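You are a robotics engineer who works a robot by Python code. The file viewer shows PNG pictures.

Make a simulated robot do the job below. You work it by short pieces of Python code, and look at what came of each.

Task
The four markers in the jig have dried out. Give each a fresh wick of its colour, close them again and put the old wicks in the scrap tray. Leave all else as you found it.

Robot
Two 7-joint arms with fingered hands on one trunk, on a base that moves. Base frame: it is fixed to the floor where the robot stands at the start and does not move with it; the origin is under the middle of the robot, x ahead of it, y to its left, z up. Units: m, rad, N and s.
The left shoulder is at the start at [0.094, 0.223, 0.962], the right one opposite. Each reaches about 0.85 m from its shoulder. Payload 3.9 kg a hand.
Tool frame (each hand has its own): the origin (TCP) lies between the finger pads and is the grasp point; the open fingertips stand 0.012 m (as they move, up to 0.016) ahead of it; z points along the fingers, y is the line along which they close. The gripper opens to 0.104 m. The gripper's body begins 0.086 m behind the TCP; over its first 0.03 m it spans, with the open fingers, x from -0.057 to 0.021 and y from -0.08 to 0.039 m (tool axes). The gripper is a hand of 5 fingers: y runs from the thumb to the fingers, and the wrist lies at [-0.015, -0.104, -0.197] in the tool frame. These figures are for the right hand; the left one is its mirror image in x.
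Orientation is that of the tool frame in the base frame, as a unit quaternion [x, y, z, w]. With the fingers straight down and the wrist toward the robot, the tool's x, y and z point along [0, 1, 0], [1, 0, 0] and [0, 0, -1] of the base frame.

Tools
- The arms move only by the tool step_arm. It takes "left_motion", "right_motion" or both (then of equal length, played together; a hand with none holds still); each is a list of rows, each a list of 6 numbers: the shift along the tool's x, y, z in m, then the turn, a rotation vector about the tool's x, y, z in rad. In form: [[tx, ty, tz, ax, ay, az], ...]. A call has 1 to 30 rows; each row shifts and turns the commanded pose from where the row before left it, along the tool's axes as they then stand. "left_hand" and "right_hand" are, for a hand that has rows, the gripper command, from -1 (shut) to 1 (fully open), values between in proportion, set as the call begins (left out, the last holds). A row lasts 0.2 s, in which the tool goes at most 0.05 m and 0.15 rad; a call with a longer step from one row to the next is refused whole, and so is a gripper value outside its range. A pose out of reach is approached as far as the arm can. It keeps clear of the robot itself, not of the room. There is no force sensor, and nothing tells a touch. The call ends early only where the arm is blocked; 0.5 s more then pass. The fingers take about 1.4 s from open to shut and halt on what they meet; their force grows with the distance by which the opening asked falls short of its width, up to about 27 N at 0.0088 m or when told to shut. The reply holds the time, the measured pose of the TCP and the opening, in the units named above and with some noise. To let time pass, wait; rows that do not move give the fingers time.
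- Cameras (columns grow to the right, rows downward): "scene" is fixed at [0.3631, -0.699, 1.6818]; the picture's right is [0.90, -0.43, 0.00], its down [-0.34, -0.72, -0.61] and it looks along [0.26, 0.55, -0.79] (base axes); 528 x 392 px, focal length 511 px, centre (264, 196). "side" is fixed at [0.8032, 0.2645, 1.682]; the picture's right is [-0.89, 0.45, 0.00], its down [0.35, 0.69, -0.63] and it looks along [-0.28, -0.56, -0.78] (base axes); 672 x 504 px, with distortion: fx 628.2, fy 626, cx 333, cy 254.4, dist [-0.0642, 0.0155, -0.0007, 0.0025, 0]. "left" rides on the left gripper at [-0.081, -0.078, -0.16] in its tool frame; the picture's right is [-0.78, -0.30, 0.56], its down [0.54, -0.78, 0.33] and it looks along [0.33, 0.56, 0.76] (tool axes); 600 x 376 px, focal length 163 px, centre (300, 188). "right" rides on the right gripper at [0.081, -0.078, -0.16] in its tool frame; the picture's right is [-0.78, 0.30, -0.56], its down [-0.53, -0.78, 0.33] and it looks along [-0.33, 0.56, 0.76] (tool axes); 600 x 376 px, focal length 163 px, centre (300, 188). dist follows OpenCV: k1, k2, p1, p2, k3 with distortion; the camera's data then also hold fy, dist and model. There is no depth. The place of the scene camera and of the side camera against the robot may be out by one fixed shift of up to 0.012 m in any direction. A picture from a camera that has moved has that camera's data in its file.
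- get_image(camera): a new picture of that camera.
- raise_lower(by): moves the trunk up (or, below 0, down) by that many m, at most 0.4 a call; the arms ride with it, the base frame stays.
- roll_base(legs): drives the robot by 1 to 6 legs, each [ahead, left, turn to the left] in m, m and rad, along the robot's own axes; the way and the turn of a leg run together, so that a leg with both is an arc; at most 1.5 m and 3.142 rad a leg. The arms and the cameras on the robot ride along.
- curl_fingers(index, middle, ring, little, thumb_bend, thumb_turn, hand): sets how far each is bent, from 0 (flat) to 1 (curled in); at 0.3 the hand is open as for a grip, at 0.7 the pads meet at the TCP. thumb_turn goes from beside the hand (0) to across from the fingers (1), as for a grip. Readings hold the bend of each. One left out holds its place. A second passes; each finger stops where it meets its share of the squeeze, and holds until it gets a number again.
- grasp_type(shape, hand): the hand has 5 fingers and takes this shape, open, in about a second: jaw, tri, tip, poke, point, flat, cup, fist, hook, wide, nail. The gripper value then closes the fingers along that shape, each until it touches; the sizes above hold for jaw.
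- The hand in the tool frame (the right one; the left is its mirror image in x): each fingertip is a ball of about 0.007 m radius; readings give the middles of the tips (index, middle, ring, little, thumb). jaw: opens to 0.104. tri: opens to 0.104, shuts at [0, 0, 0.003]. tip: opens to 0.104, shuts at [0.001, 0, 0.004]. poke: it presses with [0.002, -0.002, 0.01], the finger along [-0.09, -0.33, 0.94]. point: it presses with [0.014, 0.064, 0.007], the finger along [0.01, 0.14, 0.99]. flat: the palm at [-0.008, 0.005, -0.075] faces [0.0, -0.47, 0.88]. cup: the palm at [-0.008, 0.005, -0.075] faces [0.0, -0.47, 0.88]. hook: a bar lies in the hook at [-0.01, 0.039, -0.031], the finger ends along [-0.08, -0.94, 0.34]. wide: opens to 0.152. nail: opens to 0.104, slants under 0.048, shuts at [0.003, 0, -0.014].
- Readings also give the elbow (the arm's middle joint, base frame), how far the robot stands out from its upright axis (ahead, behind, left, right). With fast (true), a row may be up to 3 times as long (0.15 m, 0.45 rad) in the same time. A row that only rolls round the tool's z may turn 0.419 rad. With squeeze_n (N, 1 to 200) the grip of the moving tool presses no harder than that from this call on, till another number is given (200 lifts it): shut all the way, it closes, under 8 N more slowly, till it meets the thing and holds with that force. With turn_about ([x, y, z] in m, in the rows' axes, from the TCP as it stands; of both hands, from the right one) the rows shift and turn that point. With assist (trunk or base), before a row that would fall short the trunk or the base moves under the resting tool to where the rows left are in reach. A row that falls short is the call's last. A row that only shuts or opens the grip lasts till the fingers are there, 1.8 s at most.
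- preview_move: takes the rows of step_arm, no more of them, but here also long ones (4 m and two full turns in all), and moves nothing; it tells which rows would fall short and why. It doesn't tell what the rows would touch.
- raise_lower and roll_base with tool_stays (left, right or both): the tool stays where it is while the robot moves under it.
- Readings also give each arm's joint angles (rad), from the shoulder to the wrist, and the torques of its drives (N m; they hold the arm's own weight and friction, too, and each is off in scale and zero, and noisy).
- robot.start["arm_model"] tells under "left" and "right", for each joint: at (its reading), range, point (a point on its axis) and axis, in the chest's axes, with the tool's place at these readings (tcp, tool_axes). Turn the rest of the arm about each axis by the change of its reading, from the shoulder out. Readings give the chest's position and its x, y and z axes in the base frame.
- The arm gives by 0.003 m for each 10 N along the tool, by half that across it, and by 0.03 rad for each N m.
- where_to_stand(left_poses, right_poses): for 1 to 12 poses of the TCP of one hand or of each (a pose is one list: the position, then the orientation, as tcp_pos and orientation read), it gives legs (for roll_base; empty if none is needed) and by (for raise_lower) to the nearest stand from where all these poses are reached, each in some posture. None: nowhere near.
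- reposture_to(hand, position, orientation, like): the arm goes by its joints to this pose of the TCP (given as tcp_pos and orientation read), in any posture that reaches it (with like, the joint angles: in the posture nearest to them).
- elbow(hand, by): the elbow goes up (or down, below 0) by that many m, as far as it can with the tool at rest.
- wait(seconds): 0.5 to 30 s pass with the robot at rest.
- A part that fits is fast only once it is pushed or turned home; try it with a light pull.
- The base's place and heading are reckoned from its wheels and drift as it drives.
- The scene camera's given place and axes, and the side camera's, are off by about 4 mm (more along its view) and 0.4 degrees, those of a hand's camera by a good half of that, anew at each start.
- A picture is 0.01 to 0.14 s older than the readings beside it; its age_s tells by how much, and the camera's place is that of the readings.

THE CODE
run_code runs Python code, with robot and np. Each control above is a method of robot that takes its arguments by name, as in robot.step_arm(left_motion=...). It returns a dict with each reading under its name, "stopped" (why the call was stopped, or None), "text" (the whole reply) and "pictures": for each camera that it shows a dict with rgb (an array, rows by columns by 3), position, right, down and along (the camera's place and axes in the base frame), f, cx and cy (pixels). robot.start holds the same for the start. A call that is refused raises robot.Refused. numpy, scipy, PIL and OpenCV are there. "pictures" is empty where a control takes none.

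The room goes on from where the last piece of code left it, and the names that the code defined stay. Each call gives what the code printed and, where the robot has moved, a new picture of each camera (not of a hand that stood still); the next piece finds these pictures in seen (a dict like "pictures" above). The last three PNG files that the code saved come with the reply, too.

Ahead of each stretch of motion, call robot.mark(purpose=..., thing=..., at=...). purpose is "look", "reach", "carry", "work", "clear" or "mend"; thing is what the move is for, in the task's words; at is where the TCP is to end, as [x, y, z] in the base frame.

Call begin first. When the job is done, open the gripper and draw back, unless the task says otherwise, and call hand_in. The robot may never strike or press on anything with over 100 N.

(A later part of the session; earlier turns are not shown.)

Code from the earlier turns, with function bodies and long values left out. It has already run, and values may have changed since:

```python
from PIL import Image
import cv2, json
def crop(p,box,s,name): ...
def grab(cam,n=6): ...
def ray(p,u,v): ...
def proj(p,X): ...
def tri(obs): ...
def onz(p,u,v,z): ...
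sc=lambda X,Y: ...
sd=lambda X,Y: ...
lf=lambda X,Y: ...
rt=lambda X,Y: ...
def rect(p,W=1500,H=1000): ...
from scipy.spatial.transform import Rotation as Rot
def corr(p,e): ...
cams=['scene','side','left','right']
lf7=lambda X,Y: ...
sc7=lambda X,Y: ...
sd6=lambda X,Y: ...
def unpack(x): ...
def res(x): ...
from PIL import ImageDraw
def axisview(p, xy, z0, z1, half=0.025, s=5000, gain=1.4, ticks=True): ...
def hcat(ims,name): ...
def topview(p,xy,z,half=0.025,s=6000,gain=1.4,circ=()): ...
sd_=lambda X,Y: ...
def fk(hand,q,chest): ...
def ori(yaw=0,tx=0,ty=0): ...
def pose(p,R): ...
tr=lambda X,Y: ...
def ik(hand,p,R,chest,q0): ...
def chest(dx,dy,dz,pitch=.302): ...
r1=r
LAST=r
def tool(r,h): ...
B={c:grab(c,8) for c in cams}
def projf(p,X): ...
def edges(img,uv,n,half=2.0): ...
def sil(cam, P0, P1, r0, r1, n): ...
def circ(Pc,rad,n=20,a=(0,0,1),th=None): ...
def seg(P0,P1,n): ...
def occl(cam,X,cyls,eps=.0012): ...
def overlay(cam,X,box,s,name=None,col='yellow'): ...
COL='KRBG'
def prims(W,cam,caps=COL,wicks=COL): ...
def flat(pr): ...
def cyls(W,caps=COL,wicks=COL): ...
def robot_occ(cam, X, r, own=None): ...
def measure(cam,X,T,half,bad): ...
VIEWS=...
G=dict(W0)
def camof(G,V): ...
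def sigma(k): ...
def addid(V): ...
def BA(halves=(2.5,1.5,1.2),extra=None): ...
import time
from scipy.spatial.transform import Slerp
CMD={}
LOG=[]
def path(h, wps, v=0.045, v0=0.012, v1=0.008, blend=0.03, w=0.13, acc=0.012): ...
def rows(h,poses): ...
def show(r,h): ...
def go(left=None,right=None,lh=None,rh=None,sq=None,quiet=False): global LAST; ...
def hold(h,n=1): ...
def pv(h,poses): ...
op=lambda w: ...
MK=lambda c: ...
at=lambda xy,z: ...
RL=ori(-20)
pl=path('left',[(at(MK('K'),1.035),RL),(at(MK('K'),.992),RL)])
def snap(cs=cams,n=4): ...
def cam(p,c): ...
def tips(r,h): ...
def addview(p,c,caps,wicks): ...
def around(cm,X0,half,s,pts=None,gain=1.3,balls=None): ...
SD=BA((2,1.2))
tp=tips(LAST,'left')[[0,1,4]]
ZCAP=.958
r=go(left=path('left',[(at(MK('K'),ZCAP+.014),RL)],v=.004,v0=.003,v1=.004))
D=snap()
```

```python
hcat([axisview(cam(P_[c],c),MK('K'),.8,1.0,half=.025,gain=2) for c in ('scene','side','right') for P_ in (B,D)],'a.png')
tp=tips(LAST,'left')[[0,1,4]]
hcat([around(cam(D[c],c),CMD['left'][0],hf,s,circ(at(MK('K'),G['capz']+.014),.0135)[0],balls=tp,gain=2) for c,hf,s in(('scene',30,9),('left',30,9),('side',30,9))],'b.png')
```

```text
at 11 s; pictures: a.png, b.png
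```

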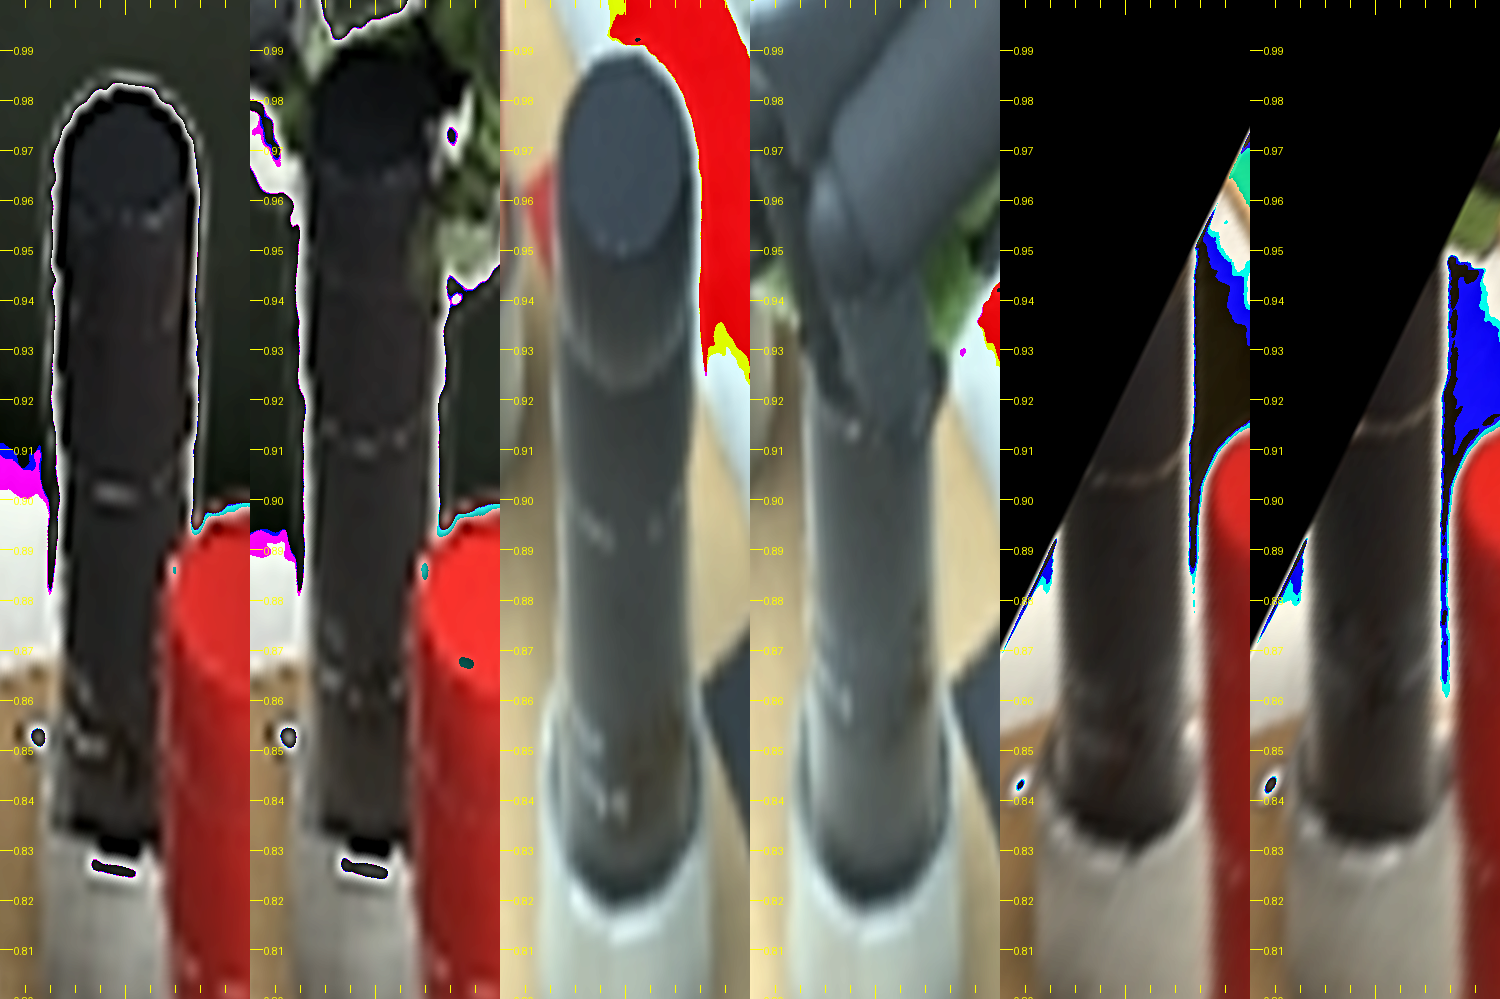

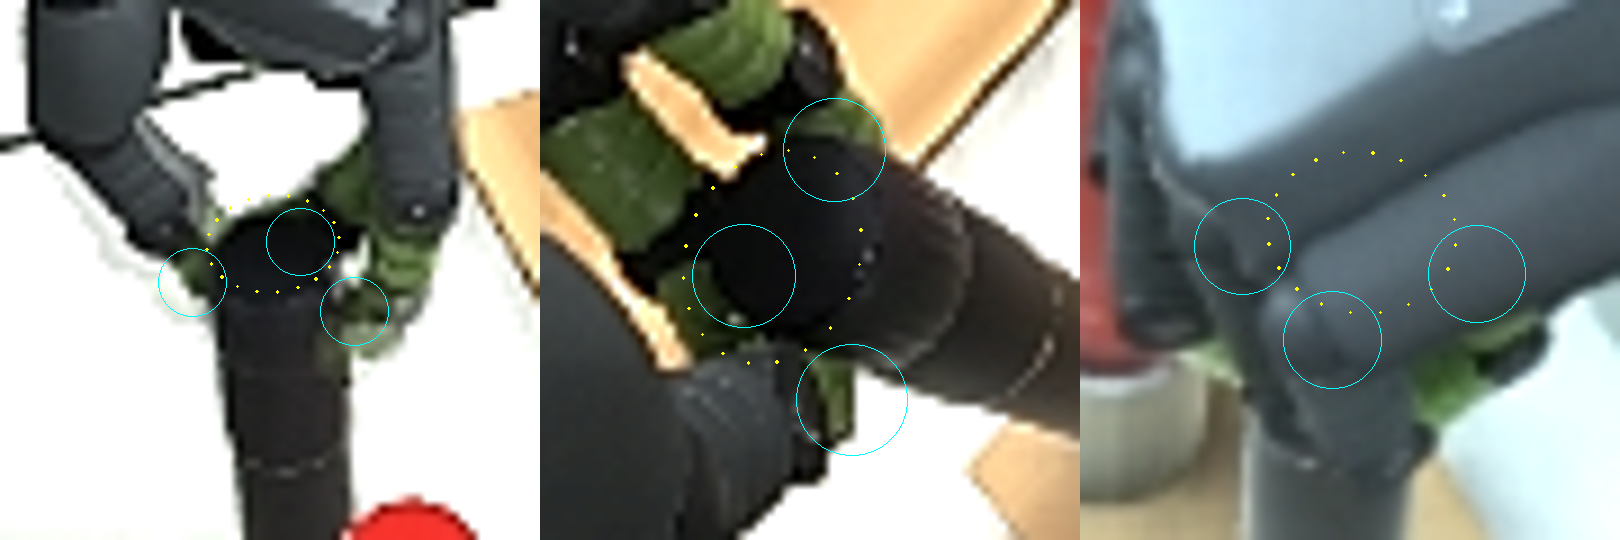

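```python
def axisview(p,xy,z0,z1,half=0.025,s=5000,gain=1.4,ticks=True,_f=axisview): return _f(p,xy,z0,z1,half,s,float(gain),ticks)
def holdR(psi,p,inv=False):
    psi,p=np.radians([psi,p]);z=np.array([np.cos(psi)*np.cos(p),np.sin(psi)*np.cos(p),-np.sin(p)]);y=np.array([-np.sin(psi),np.cos(psi),0])*(-1 if inv else 1)
    return np.stack([np.cross(y,z),y,z],1)
base0=np.array([.0819,-.1612,.003])
def tocur(p,R,st):
    # pose as the robot would see it from stand st, put into the present stand
    Rz=Rot.from_euler('z',base0[2]-st[2]).as_matrix()
    return Rz@(np.array(p)-[st[0],st[1],0])+[base0[0],base0[1],0],Rz@R
def wts(L=None,Rr=None,st=None):
    kw={}
    f=(lambda a:pose(*tocur(*a,st))) if st is not None else (lambda a:pose(*a))
    if L:kw['left_poses']=[f(a) for a in L]
    if Rr:kw['right_poses']=[f(a) for a in Rr]
    return robot.where_to_stand(**kw)['text'].replace('\n',' ')
t0=time.time()
def work(g): return [(at(MK(c),z),ori(g)) for c in 'KG' for z in(.92,1.05)]+[([.777,y,z],ori(10)) for y in(-.164,-.33) for z in(.90,1.03)]+[([.782,-.094,z],ori(20)) for z in(.845,.95)]
for inv,psi,p in[(0,-28,10),(0,-28,25),(0,-28,40),(0,-28,55),(1,-10,10),(1,-10,25),(1,10,25)]:
    L=[(at(MK(c),.875),holdR(psi,p,inv)) for c in COL]
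    print(inv,psi,p,'L:',wts(L),'| both:',wts(L,work(30)),'| each:',[wts([a]) for a in L[::3]],round(time.time()-t0))
```

```text
0 -28 10 L: legs: [] by: 0.1 | both: legs: [[0.075, 0.0, 0.0]] by: 0.1 | each: ['legs: [] by: 0.1', 'legs: [] by: 0.1'] 2
0 -28 25 L: legs: [] by: 0.1 | both: legs: [[0.0, -0.075, 0.0], [0.0, 0.0, 0.524]] by: 0.1 | each: ['legs: [] by: 0.1', 'legs: [] by: 0.1'] 4
0 -28 40 L: legs: [] by: 0.2 | both: legs: [[0.075, -0.075, 0.0], [0.0, 0.0, 0.262]] by: 0.2 | each: ['legs: [] by: 0.1', 'legs: [] by: 0.0'] 6
0 -28 55 L: legs: [] by: 0.0 | both: legs: [[0.075, -0.075, 0.0], [0.0, 0.0, 0.262]] by: 0.2 | each: ['legs: [] by: 0.0', 'legs: [] by: 0.0'] 8
1 -10 10 L: legs: [] by: 0.1 | both: legs: [[0.0, 0.0, 0.524]] by: 0.0 | each: ['legs: [] by: 0.1', 'legs: [] by: 0.0'] 9
1 -10 25 L: legs: [] by: 0.0 | both: legs: [[0.0, 0.0, 0.524]] by: 0.0 | each: ['legs: [] by: 0.0', 'legs: [] by: 0.0'] 11
1 10 25 L: legs: [] by: 0.1 | both: legs: [[0.075, 0.075, 0.0]] by: 0.1 | each: ['legs: [] by: 0.1', 'legs: [] by: 0.0'] 13
at 11 s; pictures: scene, side
```

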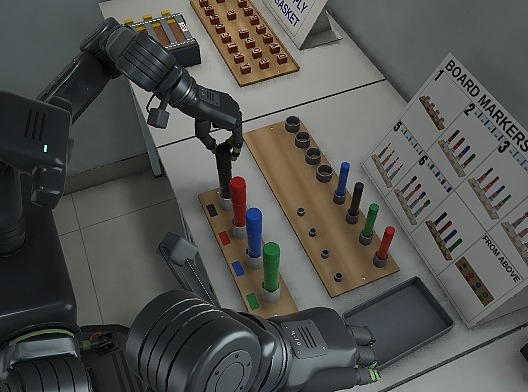

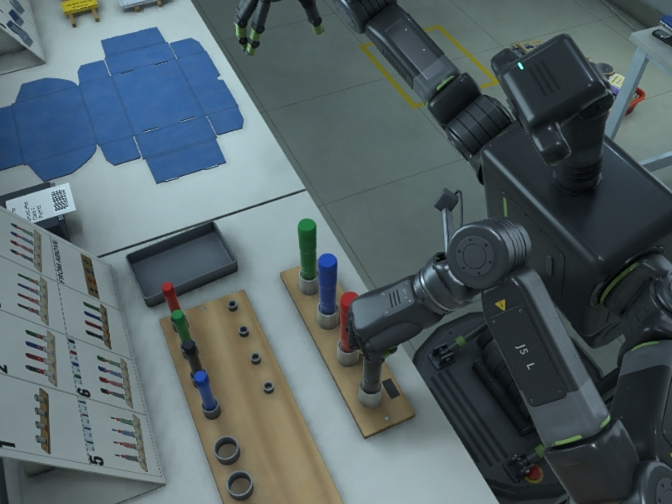

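```python
def chest2(st,dz):
    pitch=.302*(1-dz/.29);Rz=Rot.from_euler('z',st[2]).as_matrix()
    return (np.array([st[0],st[1],0])+Rz@[.059-.06*dz/.29,0,.9727+dz],Rz@Rot.from_euler('y',pitch).as_matrix())
qL=np.array(LAST['left_joint angles']);qR=np.array(LAST['right_joint angles'])
def tors(pts,ch):
    q=np.array([ch[1].T@(pts[3]+t*(pts[5]-pts[3])-ch[0]) for t in np.linspace(0,1,6)])
    d=np.maximum(np.abs(q-[.02,0,-.1])-[.11,.15,.25],0);return np.linalg.norm(d,axis=1).min()-.05
for st,dz in[((.082,-.161,0),.1),((.082,-.161,0),.2),((.082,-.24,.26),.1),((.082,-.24,.26),.2),((.082,-.30,.4),.1),((.082,-.30,.4),.2),((.082,-.24,.52),.1)]:
    ch=chest2(st,dz);print(st,dz)
    for psi,p in((-28,15),(-28,30),(-28,45)):
        o=[ik('left',at(MK(c),.875),holdR(psi,p),ch,np.array([1.,.3,-.8,2.,.5,-1.,0.])) for c in 'KG']
        print('  L',psi,p,[(round(a[1]*1e3),round(float(a[2]),2),round(float(tors(a[3],ch)),2),a[3][3].round(2).tolist(),a[0].round(1).tolist()) for a in o])
    o=[ik('right',np.array(p_),R_,ch,qR) for p_,R_ in work(35)]
    print('  R',[float(round(a[2],2)) if a[1]<.001 else -round(a[1]*1e3) for a in o])
```

```text
(0.082, -0.161, 0) 0.1
  L -28 15 [(0, 0.15, -0.01, [0.15, 0.08, 0.74], [0.1, 0.1, -0.7, 2.4, -0.9, -1.2, 2.1]), (0, 0.1, 0.0, [0.24, -0.05, 0.77], [0.5, -0.3, -1.2, 1.7, -1.2, -1.6, 2.4])]
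  L -28 30 [(0, 0.12, -0.01, [0.19, 0.05, 0.74], [0.3, -0.0, -0.7, 2.4, -0.8, -1.5, 1.8]), (0, 0.02, 0.02, [0.27, -0.08, 0.79], [0.5, -0.4, -1.1, 1.8, -1.0, -1.8, 2.2])]
  L -28 45 [(0, 0.17, -0.0, [0.24, -0.0, 0.75], [0.4, -0.2, -0.6, 2.3, -0.8, -1.8, 1.5]), (4, 0.0, 0.06, [0.32, -0.08, 0.82], [0.7, -0.4, -1.1, 1.7, -0.8, -2.0, 2.0])]
  R [0.63, 0.67, 0.31, 0.43, 0.6, 0.54, 0.52, 0.38, 0.41, 0.4]
(0.082, -0.161, 0) 0.2
  L -28 15 [(0, 0.44, -0.02, [0.09, 0.08, 0.84], [-0.1, 0.1, -0.6, 2.1, -1.1, -0.9, 2.4]), (0, 0.17, -0.04, [0.21, -0.03, 0.86], [0.3, -0.2, -1.1, 1.5, -1.2, -1.4, 2.7])]
  L -28 30 [(0, 0.36, -0.02, [0.13, 0.08, 0.84], [0.0, 0.1, -0.6, 2.2, -0.8, -1.2, 2.1]), (0, 0.12, -0.02, [0.23, -0.05, 0.87], [0.4, -0.3, -1.1, 1.6, -1.0, -1.6, 2.4])]
  L -28 45 [(0, 0.36, -0.01, [0.17, 0.06, 0.84], [0.2, 0.0, -0.6, 2.2, -0.7, -1.5, 1.8]), (0, 0.05, 0.01, [0.26, -0.07, 0.89], [0.5, -0.3, -1.1, 1.5, -0.8, -1.8, 2.2])]
  R [0.66, 0.67, 0.39, 0.41, 0.53, 0.54, 0.53, 0.43, 0.28, 0.35]
(0.082, -0.24, 0.26) 0.1
  L -28 15 [(0, 0.22, 0.02, [0.12, 0.04, 0.74], [0.2, 0.1, -0.6, 2.3, -0.6, -1.1, 2.0]), (0, 0.16, -0.01, [0.2, -0.08, 0.76], [0.4, -0.2, -1.2, 1.9, -1.0, -1.4, 2.3])]
  L -28 30 [(0, 0.19, 0.04, [0.17, 0.03, 0.75], [0.4, 0.1, -0.7, 2.3, -0.5, -1.5, 1.8]), (0, 0.07, 0.02, [0.23, -0.1, 0.78], [0.5, -0.3, -1.2, 1.9, -0.9, -1.7, 2.1])]
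  L -28 45 [(0, 0.23, 0.05, [0.22, 0.0, 0.76], [0.5, -0.0, -0.6, 2.3, -0.4, -1.8, 1.5]), (0, 0.0, 0.05, [0.29, -0.1, 0.82], [0.7, -0.4, -1.2, 1.8, -0.6, -2.0, 2.0])]
  R [0.6, 0.65, 0.14, 0.32, 0.81, 0.68, 0.77, 0.63, 0.63, 0.62]
(0.082, -0.24, 0.26) 0.2
  L -28 15 [(0, 0.49, -0.01, [0.06, 0.01, 0.84], [-0.0, 0.1, -0.5, 2.0, -0.7, -0.7, 2.2]), (0, 0.23, -0.05, [0.15, -0.07, 0.85], [0.2, -0.2, -1.2, 1.6, -1.2, -1.2, 2.6])]
  L -28 30 [(0, 0.43, 0.02, [0.1, 0.04, 0.84], [0.2, 0.2, -0.7, 2.1, -0.5, -1.1, 1.9]), (0, 0.18, -0.03, [0.18, -0.08, 0.87], [0.3, -0.2, -1.2, 1.7, -0.9, -1.4, 2.3])]
  L -28 45 [(0, 0.44, 0.03, [0.15, 0.03, 0.85], [0.3, 0.1, -0.7, 2.1, -0.4, -1.4, 1.7]), (0, 0.1, 0.0, [0.22, -0.09, 0.89], [0.5, -0.3, -1.2, 1.6, -0.7, -1.7, 2.1])]
  R [0.64, 0.69, 0.21, 0.23, 0.75, 0.76, 0.74, 0.7, 0.52, 0.57]
(0.082, -0.3, 0.4) 0.1
  L -28 15 [(0, 0.29, 0.05, [0.1, 0.0, 0.75], [0.3, 0.2, -0.6, 2.2, -0.4, -1.0, 1.9]), (0, 0.22, -0.0, [0.17, -0.1, 0.76], [0.4, -0.2, -1.2, 1.9, -0.9, -1.3, 2.3])]
  L -28 30 [(0, 0.26, 0.08, [0.15, 0.02, 0.76], [0.5, 0.2, -0.7, 2.3, -0.2, -1.4, 1.8]), (0, 0.14, 0.03, [0.21, -0.11, 0.78], [0.5, -0.3, -1.2, 1.9, -0.7, -1.6, 2.0])]
  L -28 45 [(0, 0.28, 0.11, [0.21, 0.03, 0.79], [0.7, 0.1, -0.7, 2.2, -0.2, -1.7, 1.6]), (0, 0.04, 0.05, [0.25, -0.13, 0.81], [0.7, -0.4, -1.2, 1.9, -0.6, -1.9, 1.9])]
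  R [0.66, 0.61, 0.1, 0.29, 0.78, 0.64, 0.78, 0.6, 0.68, 0.67]
(0.082, -0.3, 0.4) 0.2
  L -28 15 [(0, 0.52, 0.02, [0.05, -0.04, 0.84], [0.1, 0.1, -0.5, 1.9, -0.5, -0.6, 2.0]), (0, 0.28, -0.04, [0.11, -0.11, 0.85], [0.2, -0.1, -1.1, 1.7, -1.1, -1.0, 2.5])]
  L -28 30 [(0, 0.5, 0.05, [0.08, 0.0, 0.85], [0.2, 0.2, -0.6, 2.0, -0.3, -1.0, 1.9]), (0, 0.24, -0.03, [0.15, -0.1, 0.86], [0.3, -0.2, -1.2, 1.7, -0.8, -1.3, 2.2])]
  L -28 45 [(0, 0.5, 0.07, [0.13, 0.02, 0.87], [0.4, 0.2, -0.7, 2.0, -0.3, -1.4, 1.7]), (0, 0.17, 0.01, [0.2, -0.11, 0.88], [0.5, -0.2, -1.2, 1.7, -0.6, -1.6, 2.0])]
  R [0.65, 0.74, 0.17, 0.19, 0.74, 0.79, 0.67, 0.78, 0.57, 0.62]
(0.082, -0.24, 0.52) 0.1
  L -28 15 [(0, 0.41, 0.04, [0.11, 0.04, 0.75], [0.4, 0.1, -0.9, 2.1, -0.5, -1.1, 2.0]), (0, 0.04, -0.01, [0.17, -0.09, 0.78], [0.4, -0.4, -1.4, 1.7, -1.0, -1.3, 2.4])]
  L -28 30 [(0, 0.39, 0.07, [0.17, 0.06, 0.77], [0.6, 0.0, -0.9, 2.1, -0.3, -1.4, 1.9]), (1, 0.0, 0.01, [0.29, -0.03, 0.86], [1.0, -0.4, -1.6, 1.7, -0.3, -1.8, 2.5])]
  L -28 45 [(0, 0.25, 0.11, [0.22, 0.08, 0.81], [0.8, -0.0, -1.0, 2.1, -0.2, -1.8, 1.8]), (12, 0.0, 0.02, [0.34, -0.0, 0.94], [1.3, -0.4, -1.6, 1.7, 0.2, -1.9, 2.6])]
  R [0.37, 0.52, -4, 0.17, 0.72, 0.56, 0.71, 0.51, 0.77, 0.76]
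at 11 s; pictures: none, as the robot has not moved
```

```python
chN=(np.array(LAST['chest position']),np.array(LAST['chest axes']).T)
def boxpts(lo,hi,n=12):
    o=[]
    for a in range(3):
        for u in(0,1):
            for v in(0,1):
                for t in np.linspace(0,1,n):
                    f=[u,v];f.insert(a,t);o.append(np.array(lo)+np.array(f)*(np.array(hi)-lo))
    return np.array(o)
X=chN[0]+boxpts([-.09,-.14,-.22],[.12,.14,.07],25)@chN[1].T
overlay(cam(D['side'],'side'),X,(380,60,672,440),3,'a.png');overlay(cam(D['scene'],'scene'),X,(0,40,200,392),3,'b.png')
P_,R_=tool(LAST,'left')
def planeview(cm,o,ex,ey,lim,s=5000,gain=1.6):
    (a0,a1),(b0,b1)=lim;a,b=np.meshgrid(np.arange(a0,a1,1/s),np.arange(b0,b1,1/s));X=o+a[...,None]*ex+b[...,None]*ey
    uv=projf(cm,X).astype(np.float32)-.5;im=Image.fromarray(np.clip(cv2.remap(cm['rgb'],uv[...,0],uv[...,1],cv2.INTER_CUBIC)*gain,0,255).astype(np.uint8));dr=ImageDraw.Draw(im)
    for u in np.arange(np.ceil(a0*50),a1*50)/50:
        dr.text(((u-a0)*s,0),'%.2f'%u,fill='red')
        for v in np.arange(np.ceil(b0*50),b1*50)/50:
            x,y=(u-a0)*s,(v-b0)*s;dr.ellipse([x-1.5,y-1.5,x+1.5,y+1.5],fill='red');dr.text((0,y),'%.2f'%v,fill='red')
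    return im
planeview(cam(D['scene'],'scene'),P_,R_[:,1],R_[:,2],((-.16,.08),(-.24,.03)),s=4000).save('c.png')
```

```text
at 11 s; pictures: a.png, b.png, c.png
```

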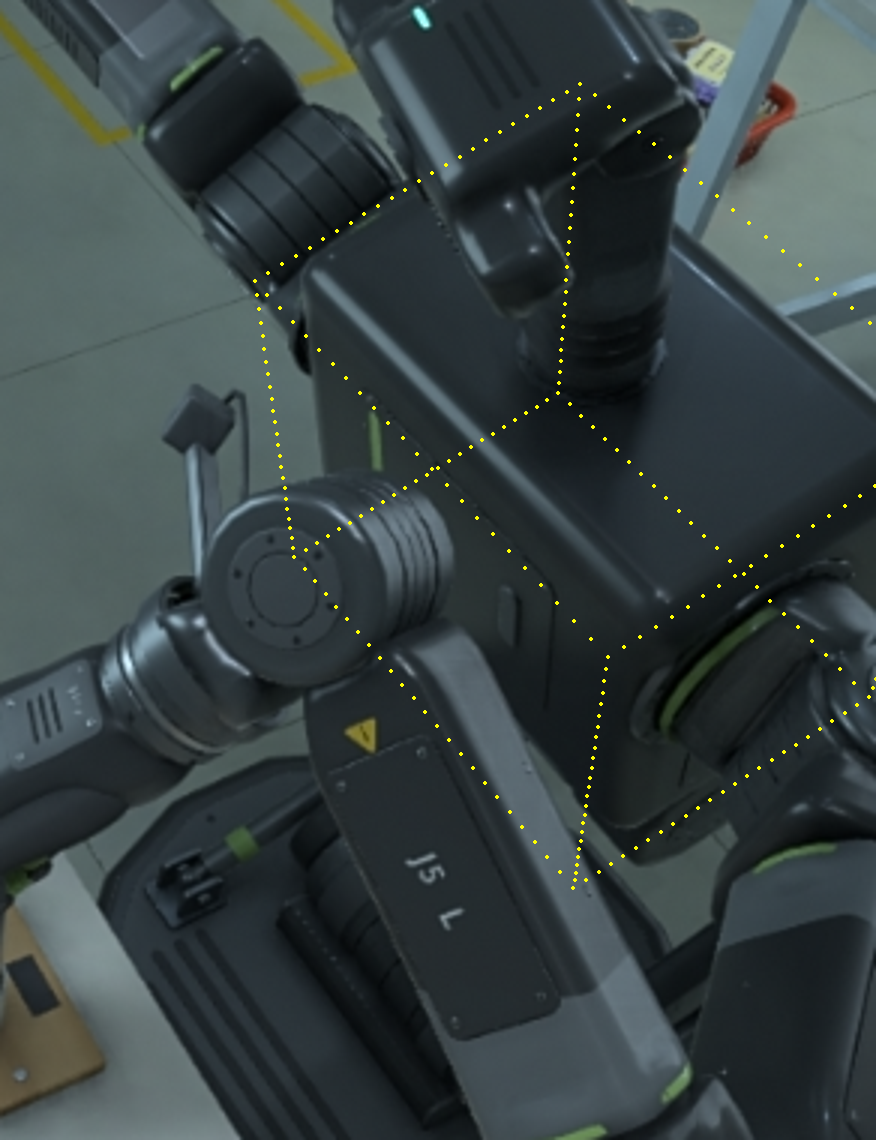

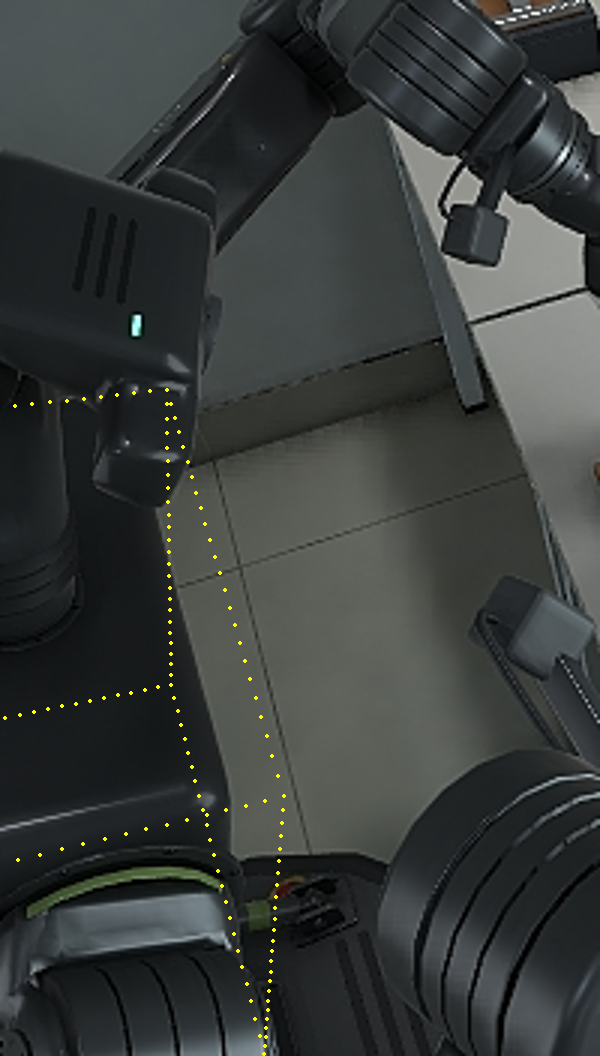

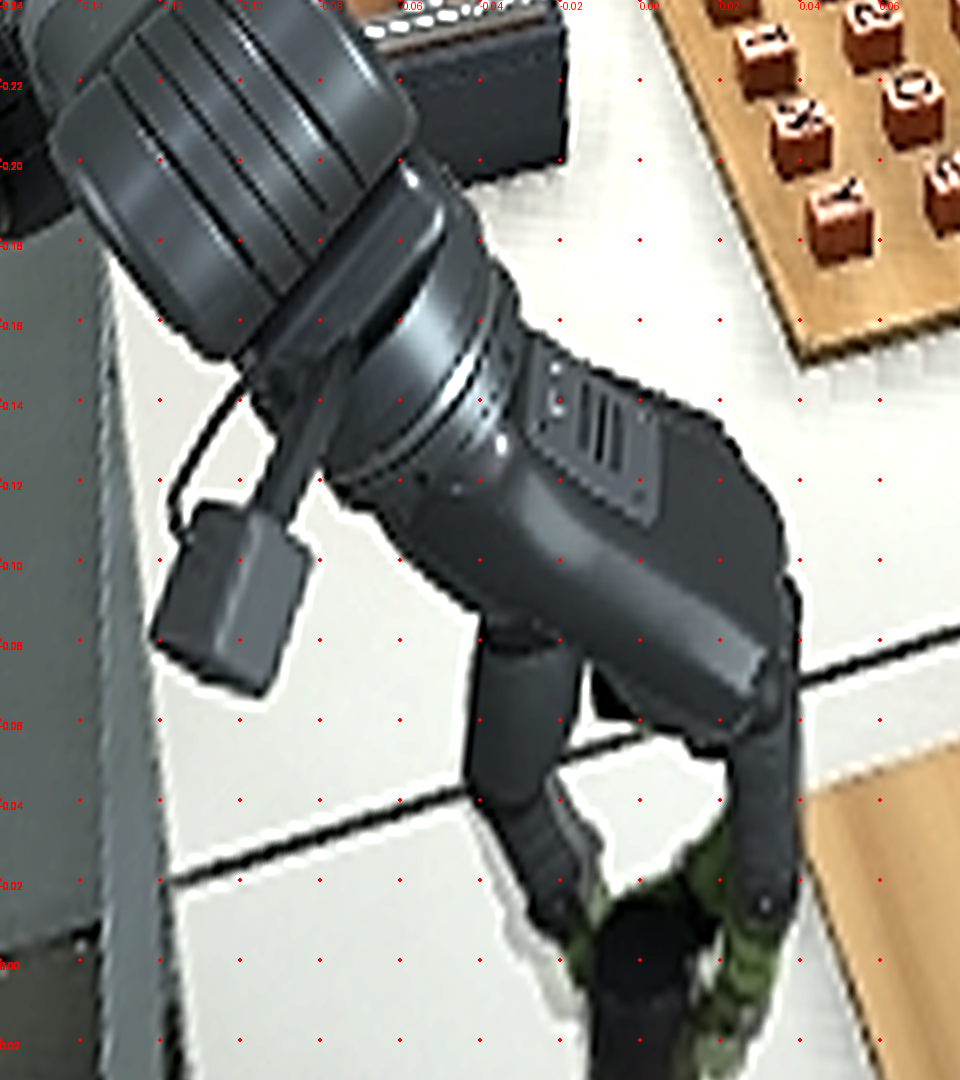

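```python
robot.mark(purpose="mend",thing="black marker, lifted with its cap",at=at(MK('K'),ZCAP).tolist())
r=go(left=path('left',[(at(MK('K')+[.0005,.002],ZCAP-.001),RL)],v=.005,v0=.004,v1=.004))
print(r['left_fingertips'])
robot.mark(purpose="clear",thing="cap of the black marker",at=at(MK('K'),.995).tolist())
r=go(left=hold('left'),lh=op(.05))
r=go(left=path('left',[(at(MK('K')+[0,.002],.995),RL)],v=.025))
D=snap()
hcat([axisview(cam(P_[c],c),MK('K'),.8,1.0,half=.025,gain=1.5) for c in ('scene','side','right') for P_ in (B,D)],'a.png')
```

```text
left t 12.5 tcp [ 0.5613 -0.0743  0.9599] err mm [1.6 2.  2.9] rot mrad [-3.  0.  1.] w 0.0001 stopped None
[[-0.008, 0.0044, 0.0033], [0.0093, -0.001, 0.0022], [0.0248, -0.0047, -0.0668], [0.0379, -0.0067, -0.0715], [0.0017, -0.001, -0.0004]]
left t 13.9 tcp [ 0.558  -0.0757  0.9581] err mm [-1.7  0.6  1.1] rot mrad [-1.  2.  1.] w 0.0506 stopped None
left t 15.0 tcp [ 0.5584 -0.0752  0.9976] err mm [-0.8  1.1  2.6] rot mrad [-1.  2.  1.] w 0.0505 stopped None
at 15 s; pictures: scene, left, side, a.png
```

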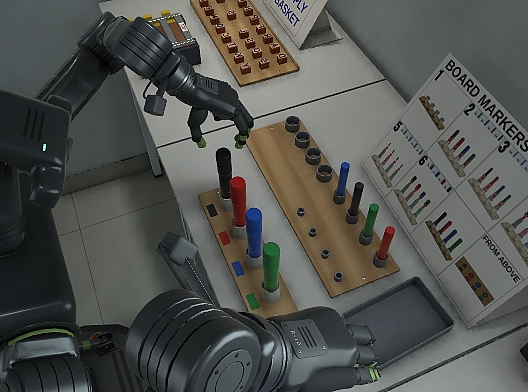

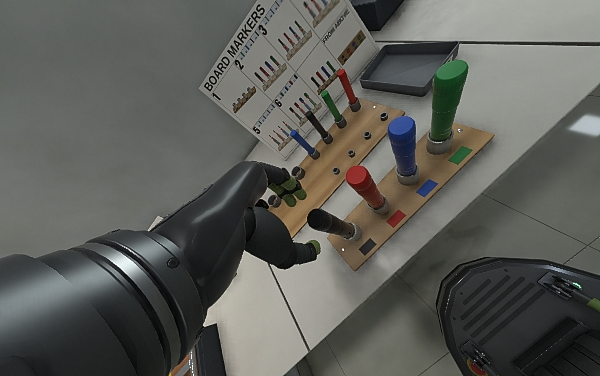

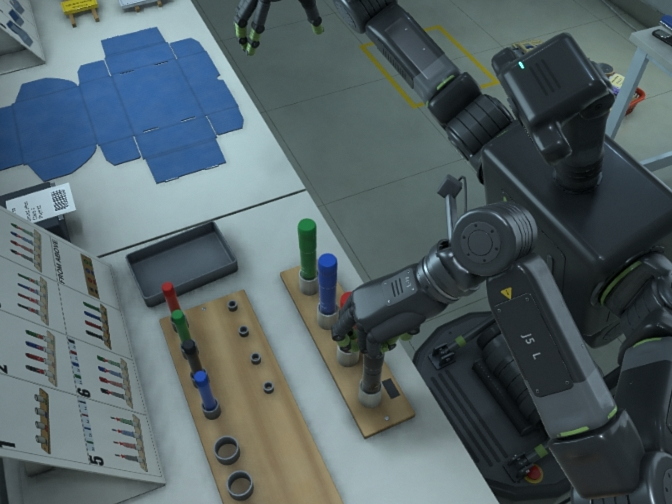

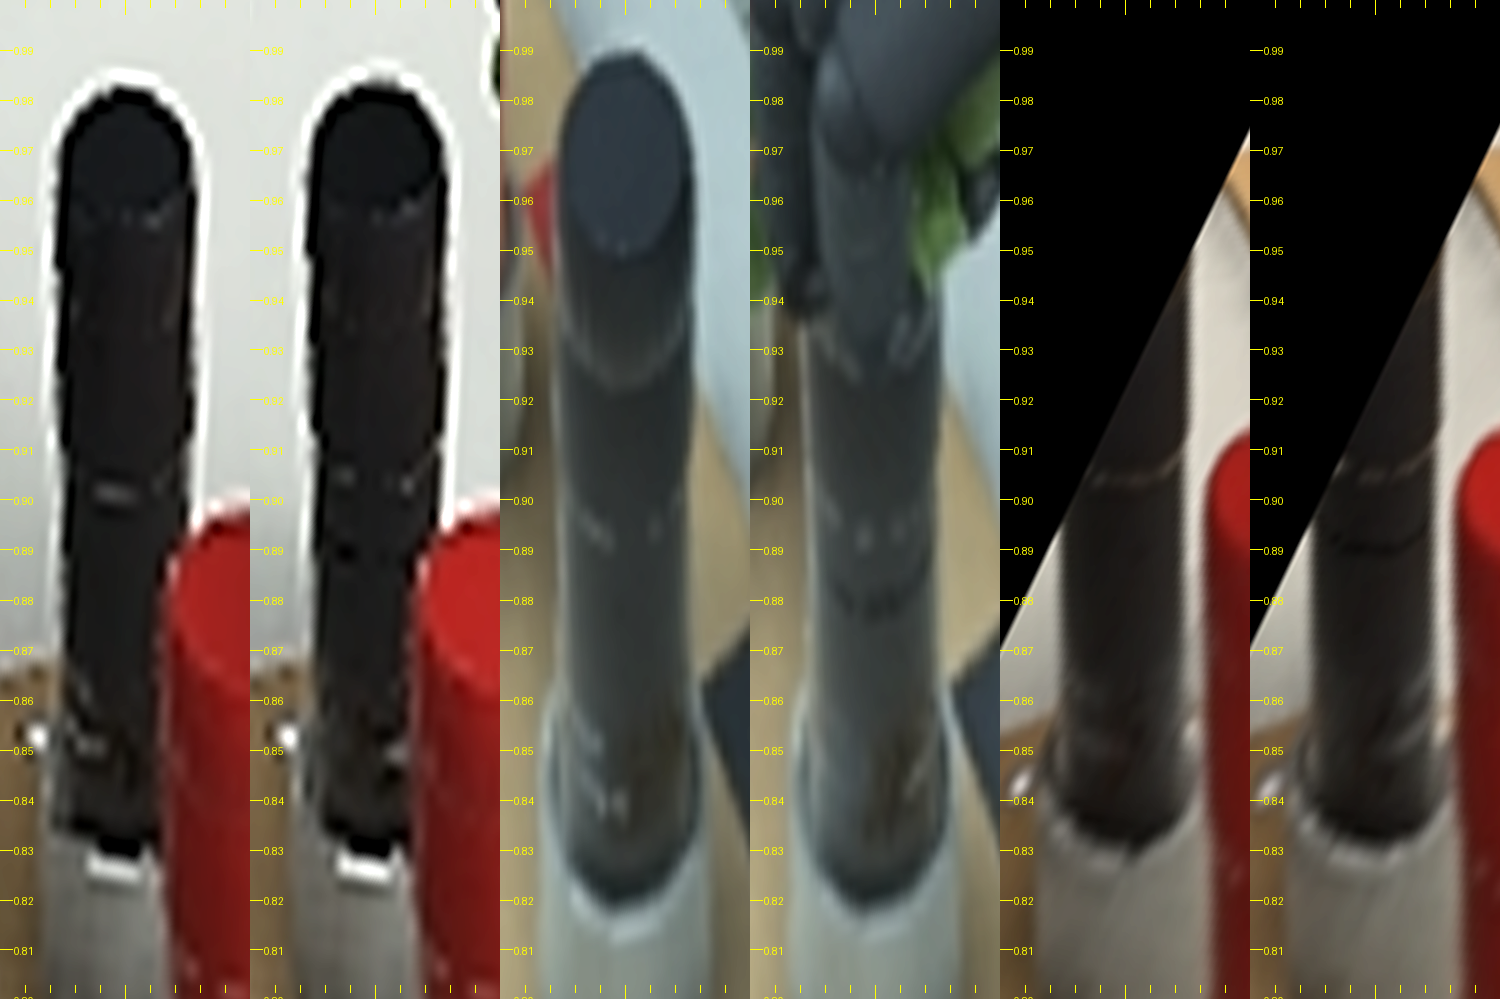

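```python
def resid(h,idx):
    dp=[];dr=[]
    for i in idx:
        c,rr=LOG[i];P_,R_=tool(rr,h);dp.append(P_-c[h][0]);dr.append(Rot.from_matrix(R_@c[h][1].T).as_rotvec())
    return np.mean(dp,0),np.mean(dr,0),np.std(dp,0)
def fix(h,idx,k=1.):
    dp,dr,sd_=resid(h,idx);dp*=k;dr*=k;print('fix',h,np.round(dp*1e3,1),np.round(dr*1e3,1),'sd',np.round(sd_*1e3,1))
    Q=Rot.from_rotvec(dr).as_matrix();CMD[h]=[CMD[h][0]+dp,Q@CMD[h][1]]
    for c,_ in LOG: c[h]=(c[h][0]+dp,Q@c[h][1])
fix('left',range(len(LOG)));fix('right',range(len(LOG)))
robot.mark(purpose="reach",thing="barrel of the black marker",at=at(MK('K'),.875).tolist())
r=robot.raise_lower(by=.16);LAST=r;print(r['text'])
for h in CMD: CMD[h][0]=CMD[h][0]+[0,0,.16];show(r,h)
```

```text
fix left [-0.6  1.2  1.8] [-1.3  1.9 -0.3] sd [1.  0.4 0.7]
fix right [ 0.1 -0.5 -0.9] [1.  0.4 0. ] sd [0.6 0.6 0.3]
t: 17.6
left_tcp_pos: [0.558, -0.0749, 1.1539]
left_orientation: [0.819, 0.574, -0.001, 0.001]
left_width: 0.0505
left_shape: tri
left_bend: [0.5, 0.51, 0.95, 0.96, 0.5, 1.0]
left_fingertips: [[-0.0088, 0.0318, 0.0036], [0.0087, 0.032, 0.0039], [0.0251, -0.007, -0.0548], [0.0351, -0.0082, -0.0606], [0.0002, -0.0337, 0.0033]]
left_joint angles: [1.658, 0.496, -0.892, 1.805, 1.223, -1.822, 0.782]
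left_joint torques: [10.78, 0.05, 7.03, -0.59, -0.5, 0.54, 0.09]
left_elbow: [0.4026, 0.2028, 1.1658]
right_tcp_pos: [0.4757, -0.5432, 1.2934]
right_orientation: [0.707, 0.707, 0.001, -0.003]
right_width: 0.1036
right_shape: jaw
right_bend: [0.3, 0.3, 0.3, 0.3, 0.3, 0.97]
right_fingertips: [[0.006, 0.058, 0.0025], [-0.0109, 0.0592, 0.0045], [-0.0275, 0.0583, -0.0002], [-0.0428, 0.0568, -0.019], [-0.0005, -0.0595, 0.0021]]
right_joint angles: [2.185, 1.098, -1.052, 1.597, -1.602, 2.007, -2.656]
right_joint torques: [10.68, -8.3, 3.81, -0.08, -0.5, -0.61, 0.05]
right_elbow: [0.2483, -0.6656, 1.2362]
trunk travel left (down, up): [-0.26, 0.131]
robot x, y, heading: [0.0819, -0.1612, 0.006]
stands out: [0.547, 0.388, 0.44, 0.58]
chest position: [0.0699, -0.1617, 1.1462]
chest axes: [[0.998, 0.003, -0.0636], [-0.0029, 1.0, 0.0012], [0.0636, -0.001, 0.998]]
left t 17.6 tcp [ 0.558  -0.0749  1.1539] err mm [-0.6  0.2 -2.9] rot mrad [-1. -1.  1.] w 0.0505 stopped None
right t 17.6 tcp [ 0.4757 -0.5432  1.2934] err mm [ 1.9  0.1 -1.4] rot mrad [ 3.  2. -3.] w 0.1036 stopped None
at 18 s; pictures: scene, right, left, side
```

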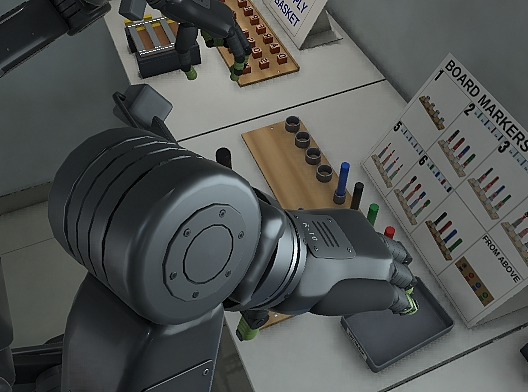

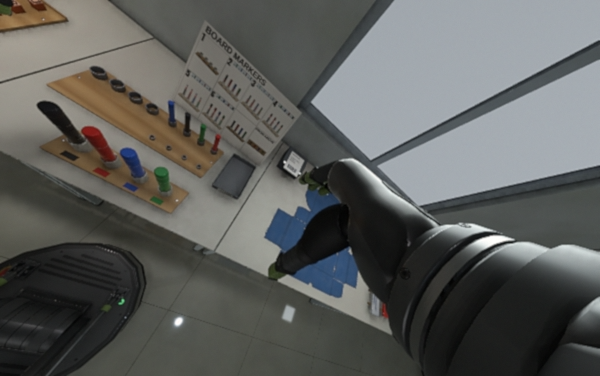

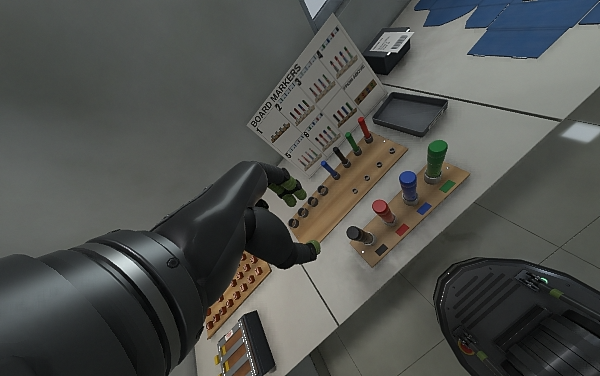

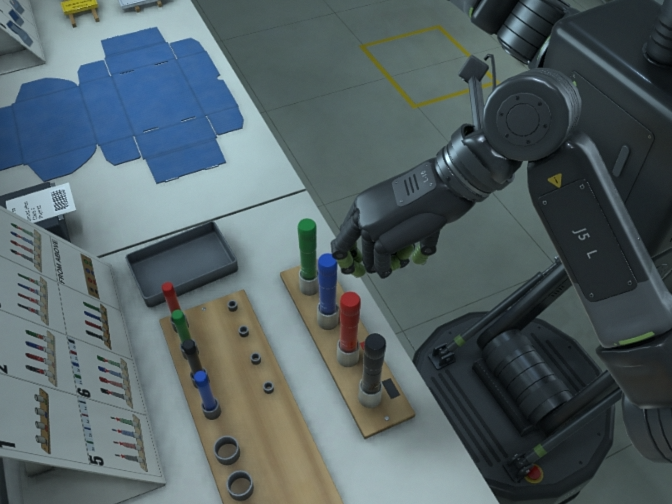

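```python
def chest2(st,dz):
    f=dz/.16;Rz=Rot.from_euler('z',st[2]).as_matrix()
    return (np.array([st[0],st[1],0])+Rz@[.0575-.0695*f,0,.9724+.174*f],Rz@Rot.from_euler('y',.302-.238*f).as_matrix())
def tors(pts,ch):
    q=np.array([ch[1].T@(a+t*(b-a)-ch[0]) for a,b in((pts[3],pts[5]),((pts[2]+pts[3])/2,pts[3])) for t in np.linspace(0,1,6)])
    d=np.maximum(np.abs(q-[0.01,0,-.08])-[.085,.13,.15],0);return np.linalg.norm(d,axis=1).min()-.05
qL=np.array(LAST['left_joint angles']);qR=np.array(LAST['right_joint angles'])
def work(g): return [(at(MK(c),z),ori(g)) for c in 'KG' for z in(.92,1.05)]+[([.779,-.164,z],ori(15)) for z in(.90,.97)]+[([.774,-.33,.9],ori(0))]+[([.782,-.094,z],ori(20)) for z in(.845,.93)]
for st,dz in[((.082,-.161,0),.16),((.13,-.161,0),.16),((.13,-.22,0),.16),((.082,-.24,.26),.16),((.11,-.27,.26),.16),((.11,-.30,.35),.16),((.13,-.30,.35),.16)]:
    ch=chest2(st,dz);print(st,dz)
    for psi,p in((-28,15),(-28,25)):
        o=[ik('left',at(MK(c),.875),holdR(psi,p),ch,np.array([1.,.3,-.8,2.,.5,-1.,0.])) for c in 'KRG']
        print('  L',psi,p,[(round(a[1]*1e3),round(float(a[2]),2),round(float(tors(a[3],ch)),2),a[0].round(1).tolist()) for a in o])
    o=[ik('right',np.array(p_),R_,ch,qR) for p_,R_ in work(25)]
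    print('  R',[float(round(a[2],2)) if a[1]<.001 else -round(a[1]*1e3) for a in o])
```

```text
(0.082, -0.161, 0) 0.16
  L -28 15 [(0, 0.45, 0.04, [-0.0, 0.1, -0.6, 2.1, -0.9, -1.0, 2.3]), (0, 0.42, 0.04, [0.1, 0.0, -0.8, 1.9, -1.1, -1.1, 2.4]), (0, 0.16, -0.01, [0.4, -0.2, -1.1, 1.5, -1.1, -1.4, 2.7])]
  L -28 25 [(0, 0.4, 0.04, [0.1, 0.1, -0.6, 2.1, -0.8, -1.2, 2.1]), (0, 0.4, 0.03, [0.2, -0.0, -0.8, 2.0, -0.9, -1.3, 2.2]), (0, 0.13, -0.01, [0.4, -0.3, -1.1, 1.5, -1.0, -1.5, 2.5])]
  R [0.61, 0.62, 0.45, 0.5, 0.41, 0.37, 0.66, -3, 0.11]
(0.13, -0.161, 0) 0.16
  L -28 15 [(0, 0.34, 0.01, [-0.2, 0.1, -0.6, 2.2, -1.0, -1.0, 2.3]), (0, 0.44, 0.01, [-0.0, 0.0, -0.8, 2.0, -1.2, -1.2, 2.4]), (0, 0.16, -0.03, [0.2, -0.2, -1.2, 1.6, -1.2, -1.4, 2.6])]
  L -28 25 [(0, 0.28, 0.02, [-0.1, 0.1, -0.7, 2.2, -0.9, -1.2, 2.1]), (0, 0.4, 0.01, [0.0, -0.0, -0.9, 2.1, -1.0, -1.3, 2.2]), (0, 0.12, -0.03, [0.3, -0.3, -1.1, 1.6, -1.1, -1.5, 2.4])]
  R [0.61, 0.63, 0.27, 0.33, 0.6, 0.61, 0.81, 0.37, 0.41]
(0.13, -0.22, 0) 0.16
  L -28 15 [(0, 0.26, 0.03, [-0.3, 0.1, -0.4, 2.3, -0.9, -0.8, 2.2]), (0, 0.36, 0.01, [-0.1, 0.1, -0.7, 2.2, -1.1, -1.0, 2.4]), (0, 0.28, 0.01, [0.1, -0.1, -1.1, 1.8, -1.2, -1.3, 2.5])]
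  L -28 25 [(0, 0.2, 0.03, [-0.1, 0.2, -0.5, 2.3, -0.7, -1.1, 2.0]), (0, 0.3, 0.01, [-0.0, 0.1, -0.7, 2.2, -0.9, -1.2, 2.1]), (0, 0.24, -0.01, [0.2, -0.2, -1.0, 1.8, -1.1, -1.5, 2.3])]
  R [0.43, 0.45, 0.3, 0.36, 0.43, 0.44, 0.8, 0.14, 0.19]
(0.082, -0.24, 0.26) 0.16
  L -28 15 [(0, 0.51, 0.06, [0.1, 0.1, -0.5, 2.0, -0.6, -0.8, 2.1]), (0, 0.44, 0.05, [0.1, 0.0, -0.8, 1.9, -0.9, -0.9, 2.3]), (0, 0.22, -0.01, [0.3, -0.2, -1.1, 1.6, -1.0, -1.2, 2.6])]
  L -28 25 [(0, 0.47, 0.07, [0.2, 0.1, -0.6, 2.0, -0.5, -1.0, 2.0]), (0, 0.45, 0.05, [0.2, 0.1, -0.8, 2.0, -0.7, -1.2, 2.1]), (0, 0.19, -0.0, [0.4, -0.2, -1.2, 1.6, -0.9, -1.4, 2.4])]
  R [0.67, 0.68, 0.28, 0.34, 0.69, 0.68, 0.76, 0.41, 0.46]
(0.11, -0.27, 0.26) 0.16
  L -28 15 [(0, 0.42, 0.06, [-0.0, 0.1, -0.5, 2.1, -0.5, -0.7, 2.0]), (0, 0.47, 0.03, [0.0, 0.1, -0.7, 2.0, -0.8, -0.8, 2.2]), (0, 0.29, 0.01, [0.2, -0.1, -1.1, 1.8, -1.1, -1.2, 2.5])]
  L -28 25 [(0, 0.37, 0.07, [0.1, 0.2, -0.5, 2.1, -0.4, -1.0, 1.9]), (0, 0.42, 0.04, [0.1, 0.1, -0.7, 2.1, -0.7, -1.1, 2.0]), (0, 0.26, -0.0, [0.3, -0.1, -1.1, 1.8, -0.9, -1.3, 2.3])]
  R [0.56, 0.58, 0.22, 0.28, 0.66, 0.66, 0.72, 0.39, 0.43]
(0.11, -0.3, 0.35) 0.16
  L -28 15 [(0, 0.48, 0.07, [0.0, 0.2, -0.5, 2.0, -0.4, -0.7, 1.9]), (0, 0.5, 0.04, [0.1, 0.1, -0.7, 2.0, -0.7, -0.8, 2.1]), (0, 0.32, 0.01, [0.2, -0.1, -1.1, 1.8, -1.0, -1.1, 2.4])]
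  L -28 25 [(0, 0.42, 0.08, [0.1, 0.2, -0.5, 2.1, -0.3, -0.9, 1.8]), (0, 0.45, 0.05, [0.2, 0.1, -0.7, 2.1, -0.6, -1.1, 2.0]), (0, 0.29, 0.01, [0.3, -0.1, -1.1, 1.8, -0.8, -1.3, 2.2])]
  R [0.58, 0.59, 0.2, 0.25, 0.71, 0.72, 0.69, 0.45, 0.49]
(0.13, -0.3, 0.35) 0.16
  L -28 15 [(0, 0.42, 0.07, [-0.0, 0.2, -0.4, 2.1, -0.4, -0.7, 1.9]), (0, 0.44, 0.03, [-0.0, 0.1, -0.7, 2.1, -0.7, -0.8, 2.1]), (0, 0.33, 0.02, [0.1, -0.1, -1.1, 1.9, -1.1, -1.1, 2.4])]
  L -28 25 [(0, 0.36, 0.08, [0.1, 0.2, -0.5, 2.2, -0.3, -0.9, 1.8]), (0, 0.39, 0.04, [0.1, 0.1, -0.7, 2.1, -0.6, -1.1, 2.0]), (0, 0.3, 0.01, [0.2, -0.1, -1.1, 1.9, -0.9, -1.3, 2.2])]
  R [0.56, 0.58, 0.13, 0.2, 0.74, 0.75, 0.67, 0.5, 0.53]
at 18 s; pictures: none, as the robot has not moved
```

```python
for st in [(.10,-.28,.33),(.09,-.30,.36),(.11,-.30,.35)]:
    L=[(at(MK(c),.875)-d*np.array([.883,-.469,0]),holdR(-28,15)) for c in COL for d in(0,.05)]
    Wk=work(25)+[([.69,-.09,.82],ori(25)),([.73,-.45,.93],ori(0))]
    print(st,wts(L,None,st),'|',wts(None,Wk,st),'|',[wts([a],None,st) for a in L[-2:]])
```

```text
(0.1, -0.28, 0.33) legs: [] by: 0.0 | legs: [[0.075, 0.15, 0.0]] by: 0.0 | ['legs: [] by: 0.0', 'legs: [] by: 0.0']
(0.09, -0.3, 0.36) legs: [] by: 0.0 | legs: [[0.075, 0.0, 0.0]] by: -0.2 | ['legs: [] by: 0.0', 'legs: [] by: 0.0']
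(0.11, -0.3, 0.35) legs: [] by: 0.0 | legs: [[0.075, 0.15, 0.0]] by: 0.0 | ['legs: [] by: 0.0', 'legs: [] by: 0.0']
at 18 s; pictures: scene, side
```

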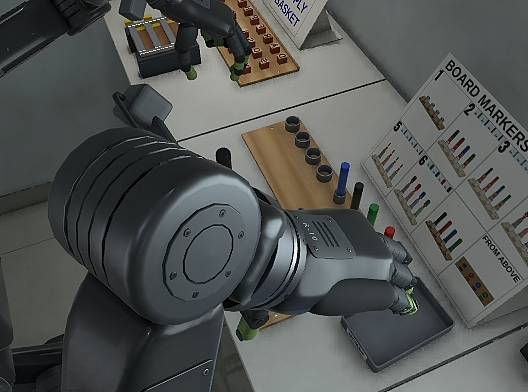

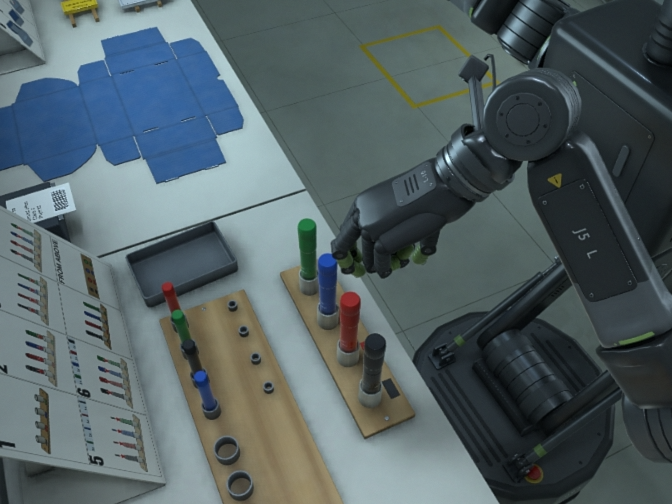

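```python
def okp(h,a,st):
    s=wts([a],None,st) if h=='left' else wts(None,[a],st)
    return 1 if s.startswith('legs: [] by: 0.0') else 0
t0=time.time()
for st in [(.10,-.28,.33),(.12,-.26,.33),(.14,-.26,.33),(.12,-.24,.36)]:
    Wk=work(25)+[([.69,-.09,.82],ori(25)),([.73,-.45,.93],ori(0)),([.782,-.094,.845],ori(35)),([.779,-.164,.9],ori(35))]
    L=[(at(MK(c),.875)-d*np.array([.883,-.469,0]),holdR(-28,15)) for c in 'KG' for d in(0,.05)]
    print(st,[okp('right',a,st) for a in Wk],[okp('left',a,st) for a in L],round(time.time()-t0))
```

```text
(0.1, -0.28, 0.33) [1, 1, 1, 1, 0, 0, 1, 0, 0, 0, 1, 0, 0] [1, 1, 1, 1] 5
(0.12, -0.26, 0.33) [1, 1, 1, 1, 0, 0, 1, 0, 0, 0, 1, 0, 0] [1, 1, 1, 1] 9
(0.14, -0.26, 0.33) [1, 1, 1, 1, 0, 0, 1, 0, 0, 1, 1, 0, 0] [1, 1, 1, 1] 14
(0.12, -0.24, 0.36) [1, 1, 1, 1, 0, 0, 1, 0, 0, 1, 1, 0, 0] [1, 1, 1, 1] 18
at 18 s; pictures: scene, side
```

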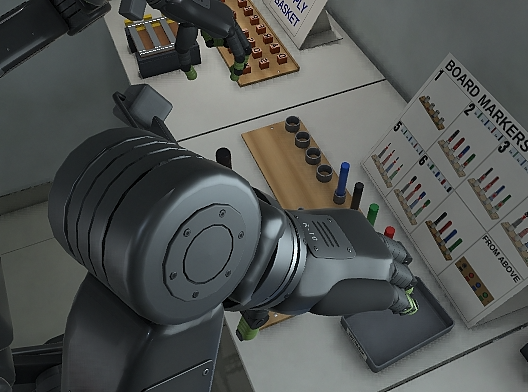

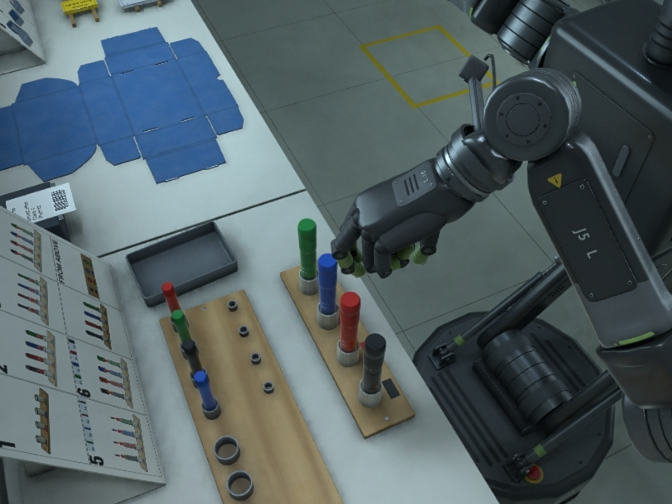

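```python
def pvs(h,lst,st):
    ps=[tocur(p,R,st) for p,R in lst]
    return robot.preview_move(**{h+'_motion':rows(h,ps)})['text'].split('\n'+h+' fingertips')[0]
for st in [(.10,-.28,.33),(.12,-.26,.33),(.14,-.26,.33)]:
    print(st)
    print(' ',pvs('right',[([.7,-.3,1.05],ori(15)),([.779,-.164,.97],ori(15)),([.779,-.164,.90],ori(15))],st))
    print(' ',pvs('right',[([.7,-.3,1.05],ori(15)),([.782,-.094,.93],ori(20)),([.782,-.094,.845],ori(20))],st))
    print(' ',pvs('right',[([.7,-.3,1.05],ori(15)),([.69,-.09,.93],ori(20)),([.69,-.09,.82],ori(20))],st))
```

```text
(0.1, -0.28, 0.33)
  every row is in reach
  every row is in reach
  every row is in reach
(0.12, -0.26, 0.33)
  every row is in reach
  every row is in reach
  every row is in reach
(0.14, -0.26, 0.33)
  every row is in reach
  every row is in reach
  every row is in reach
at 18 s; pictures: scene, side
```

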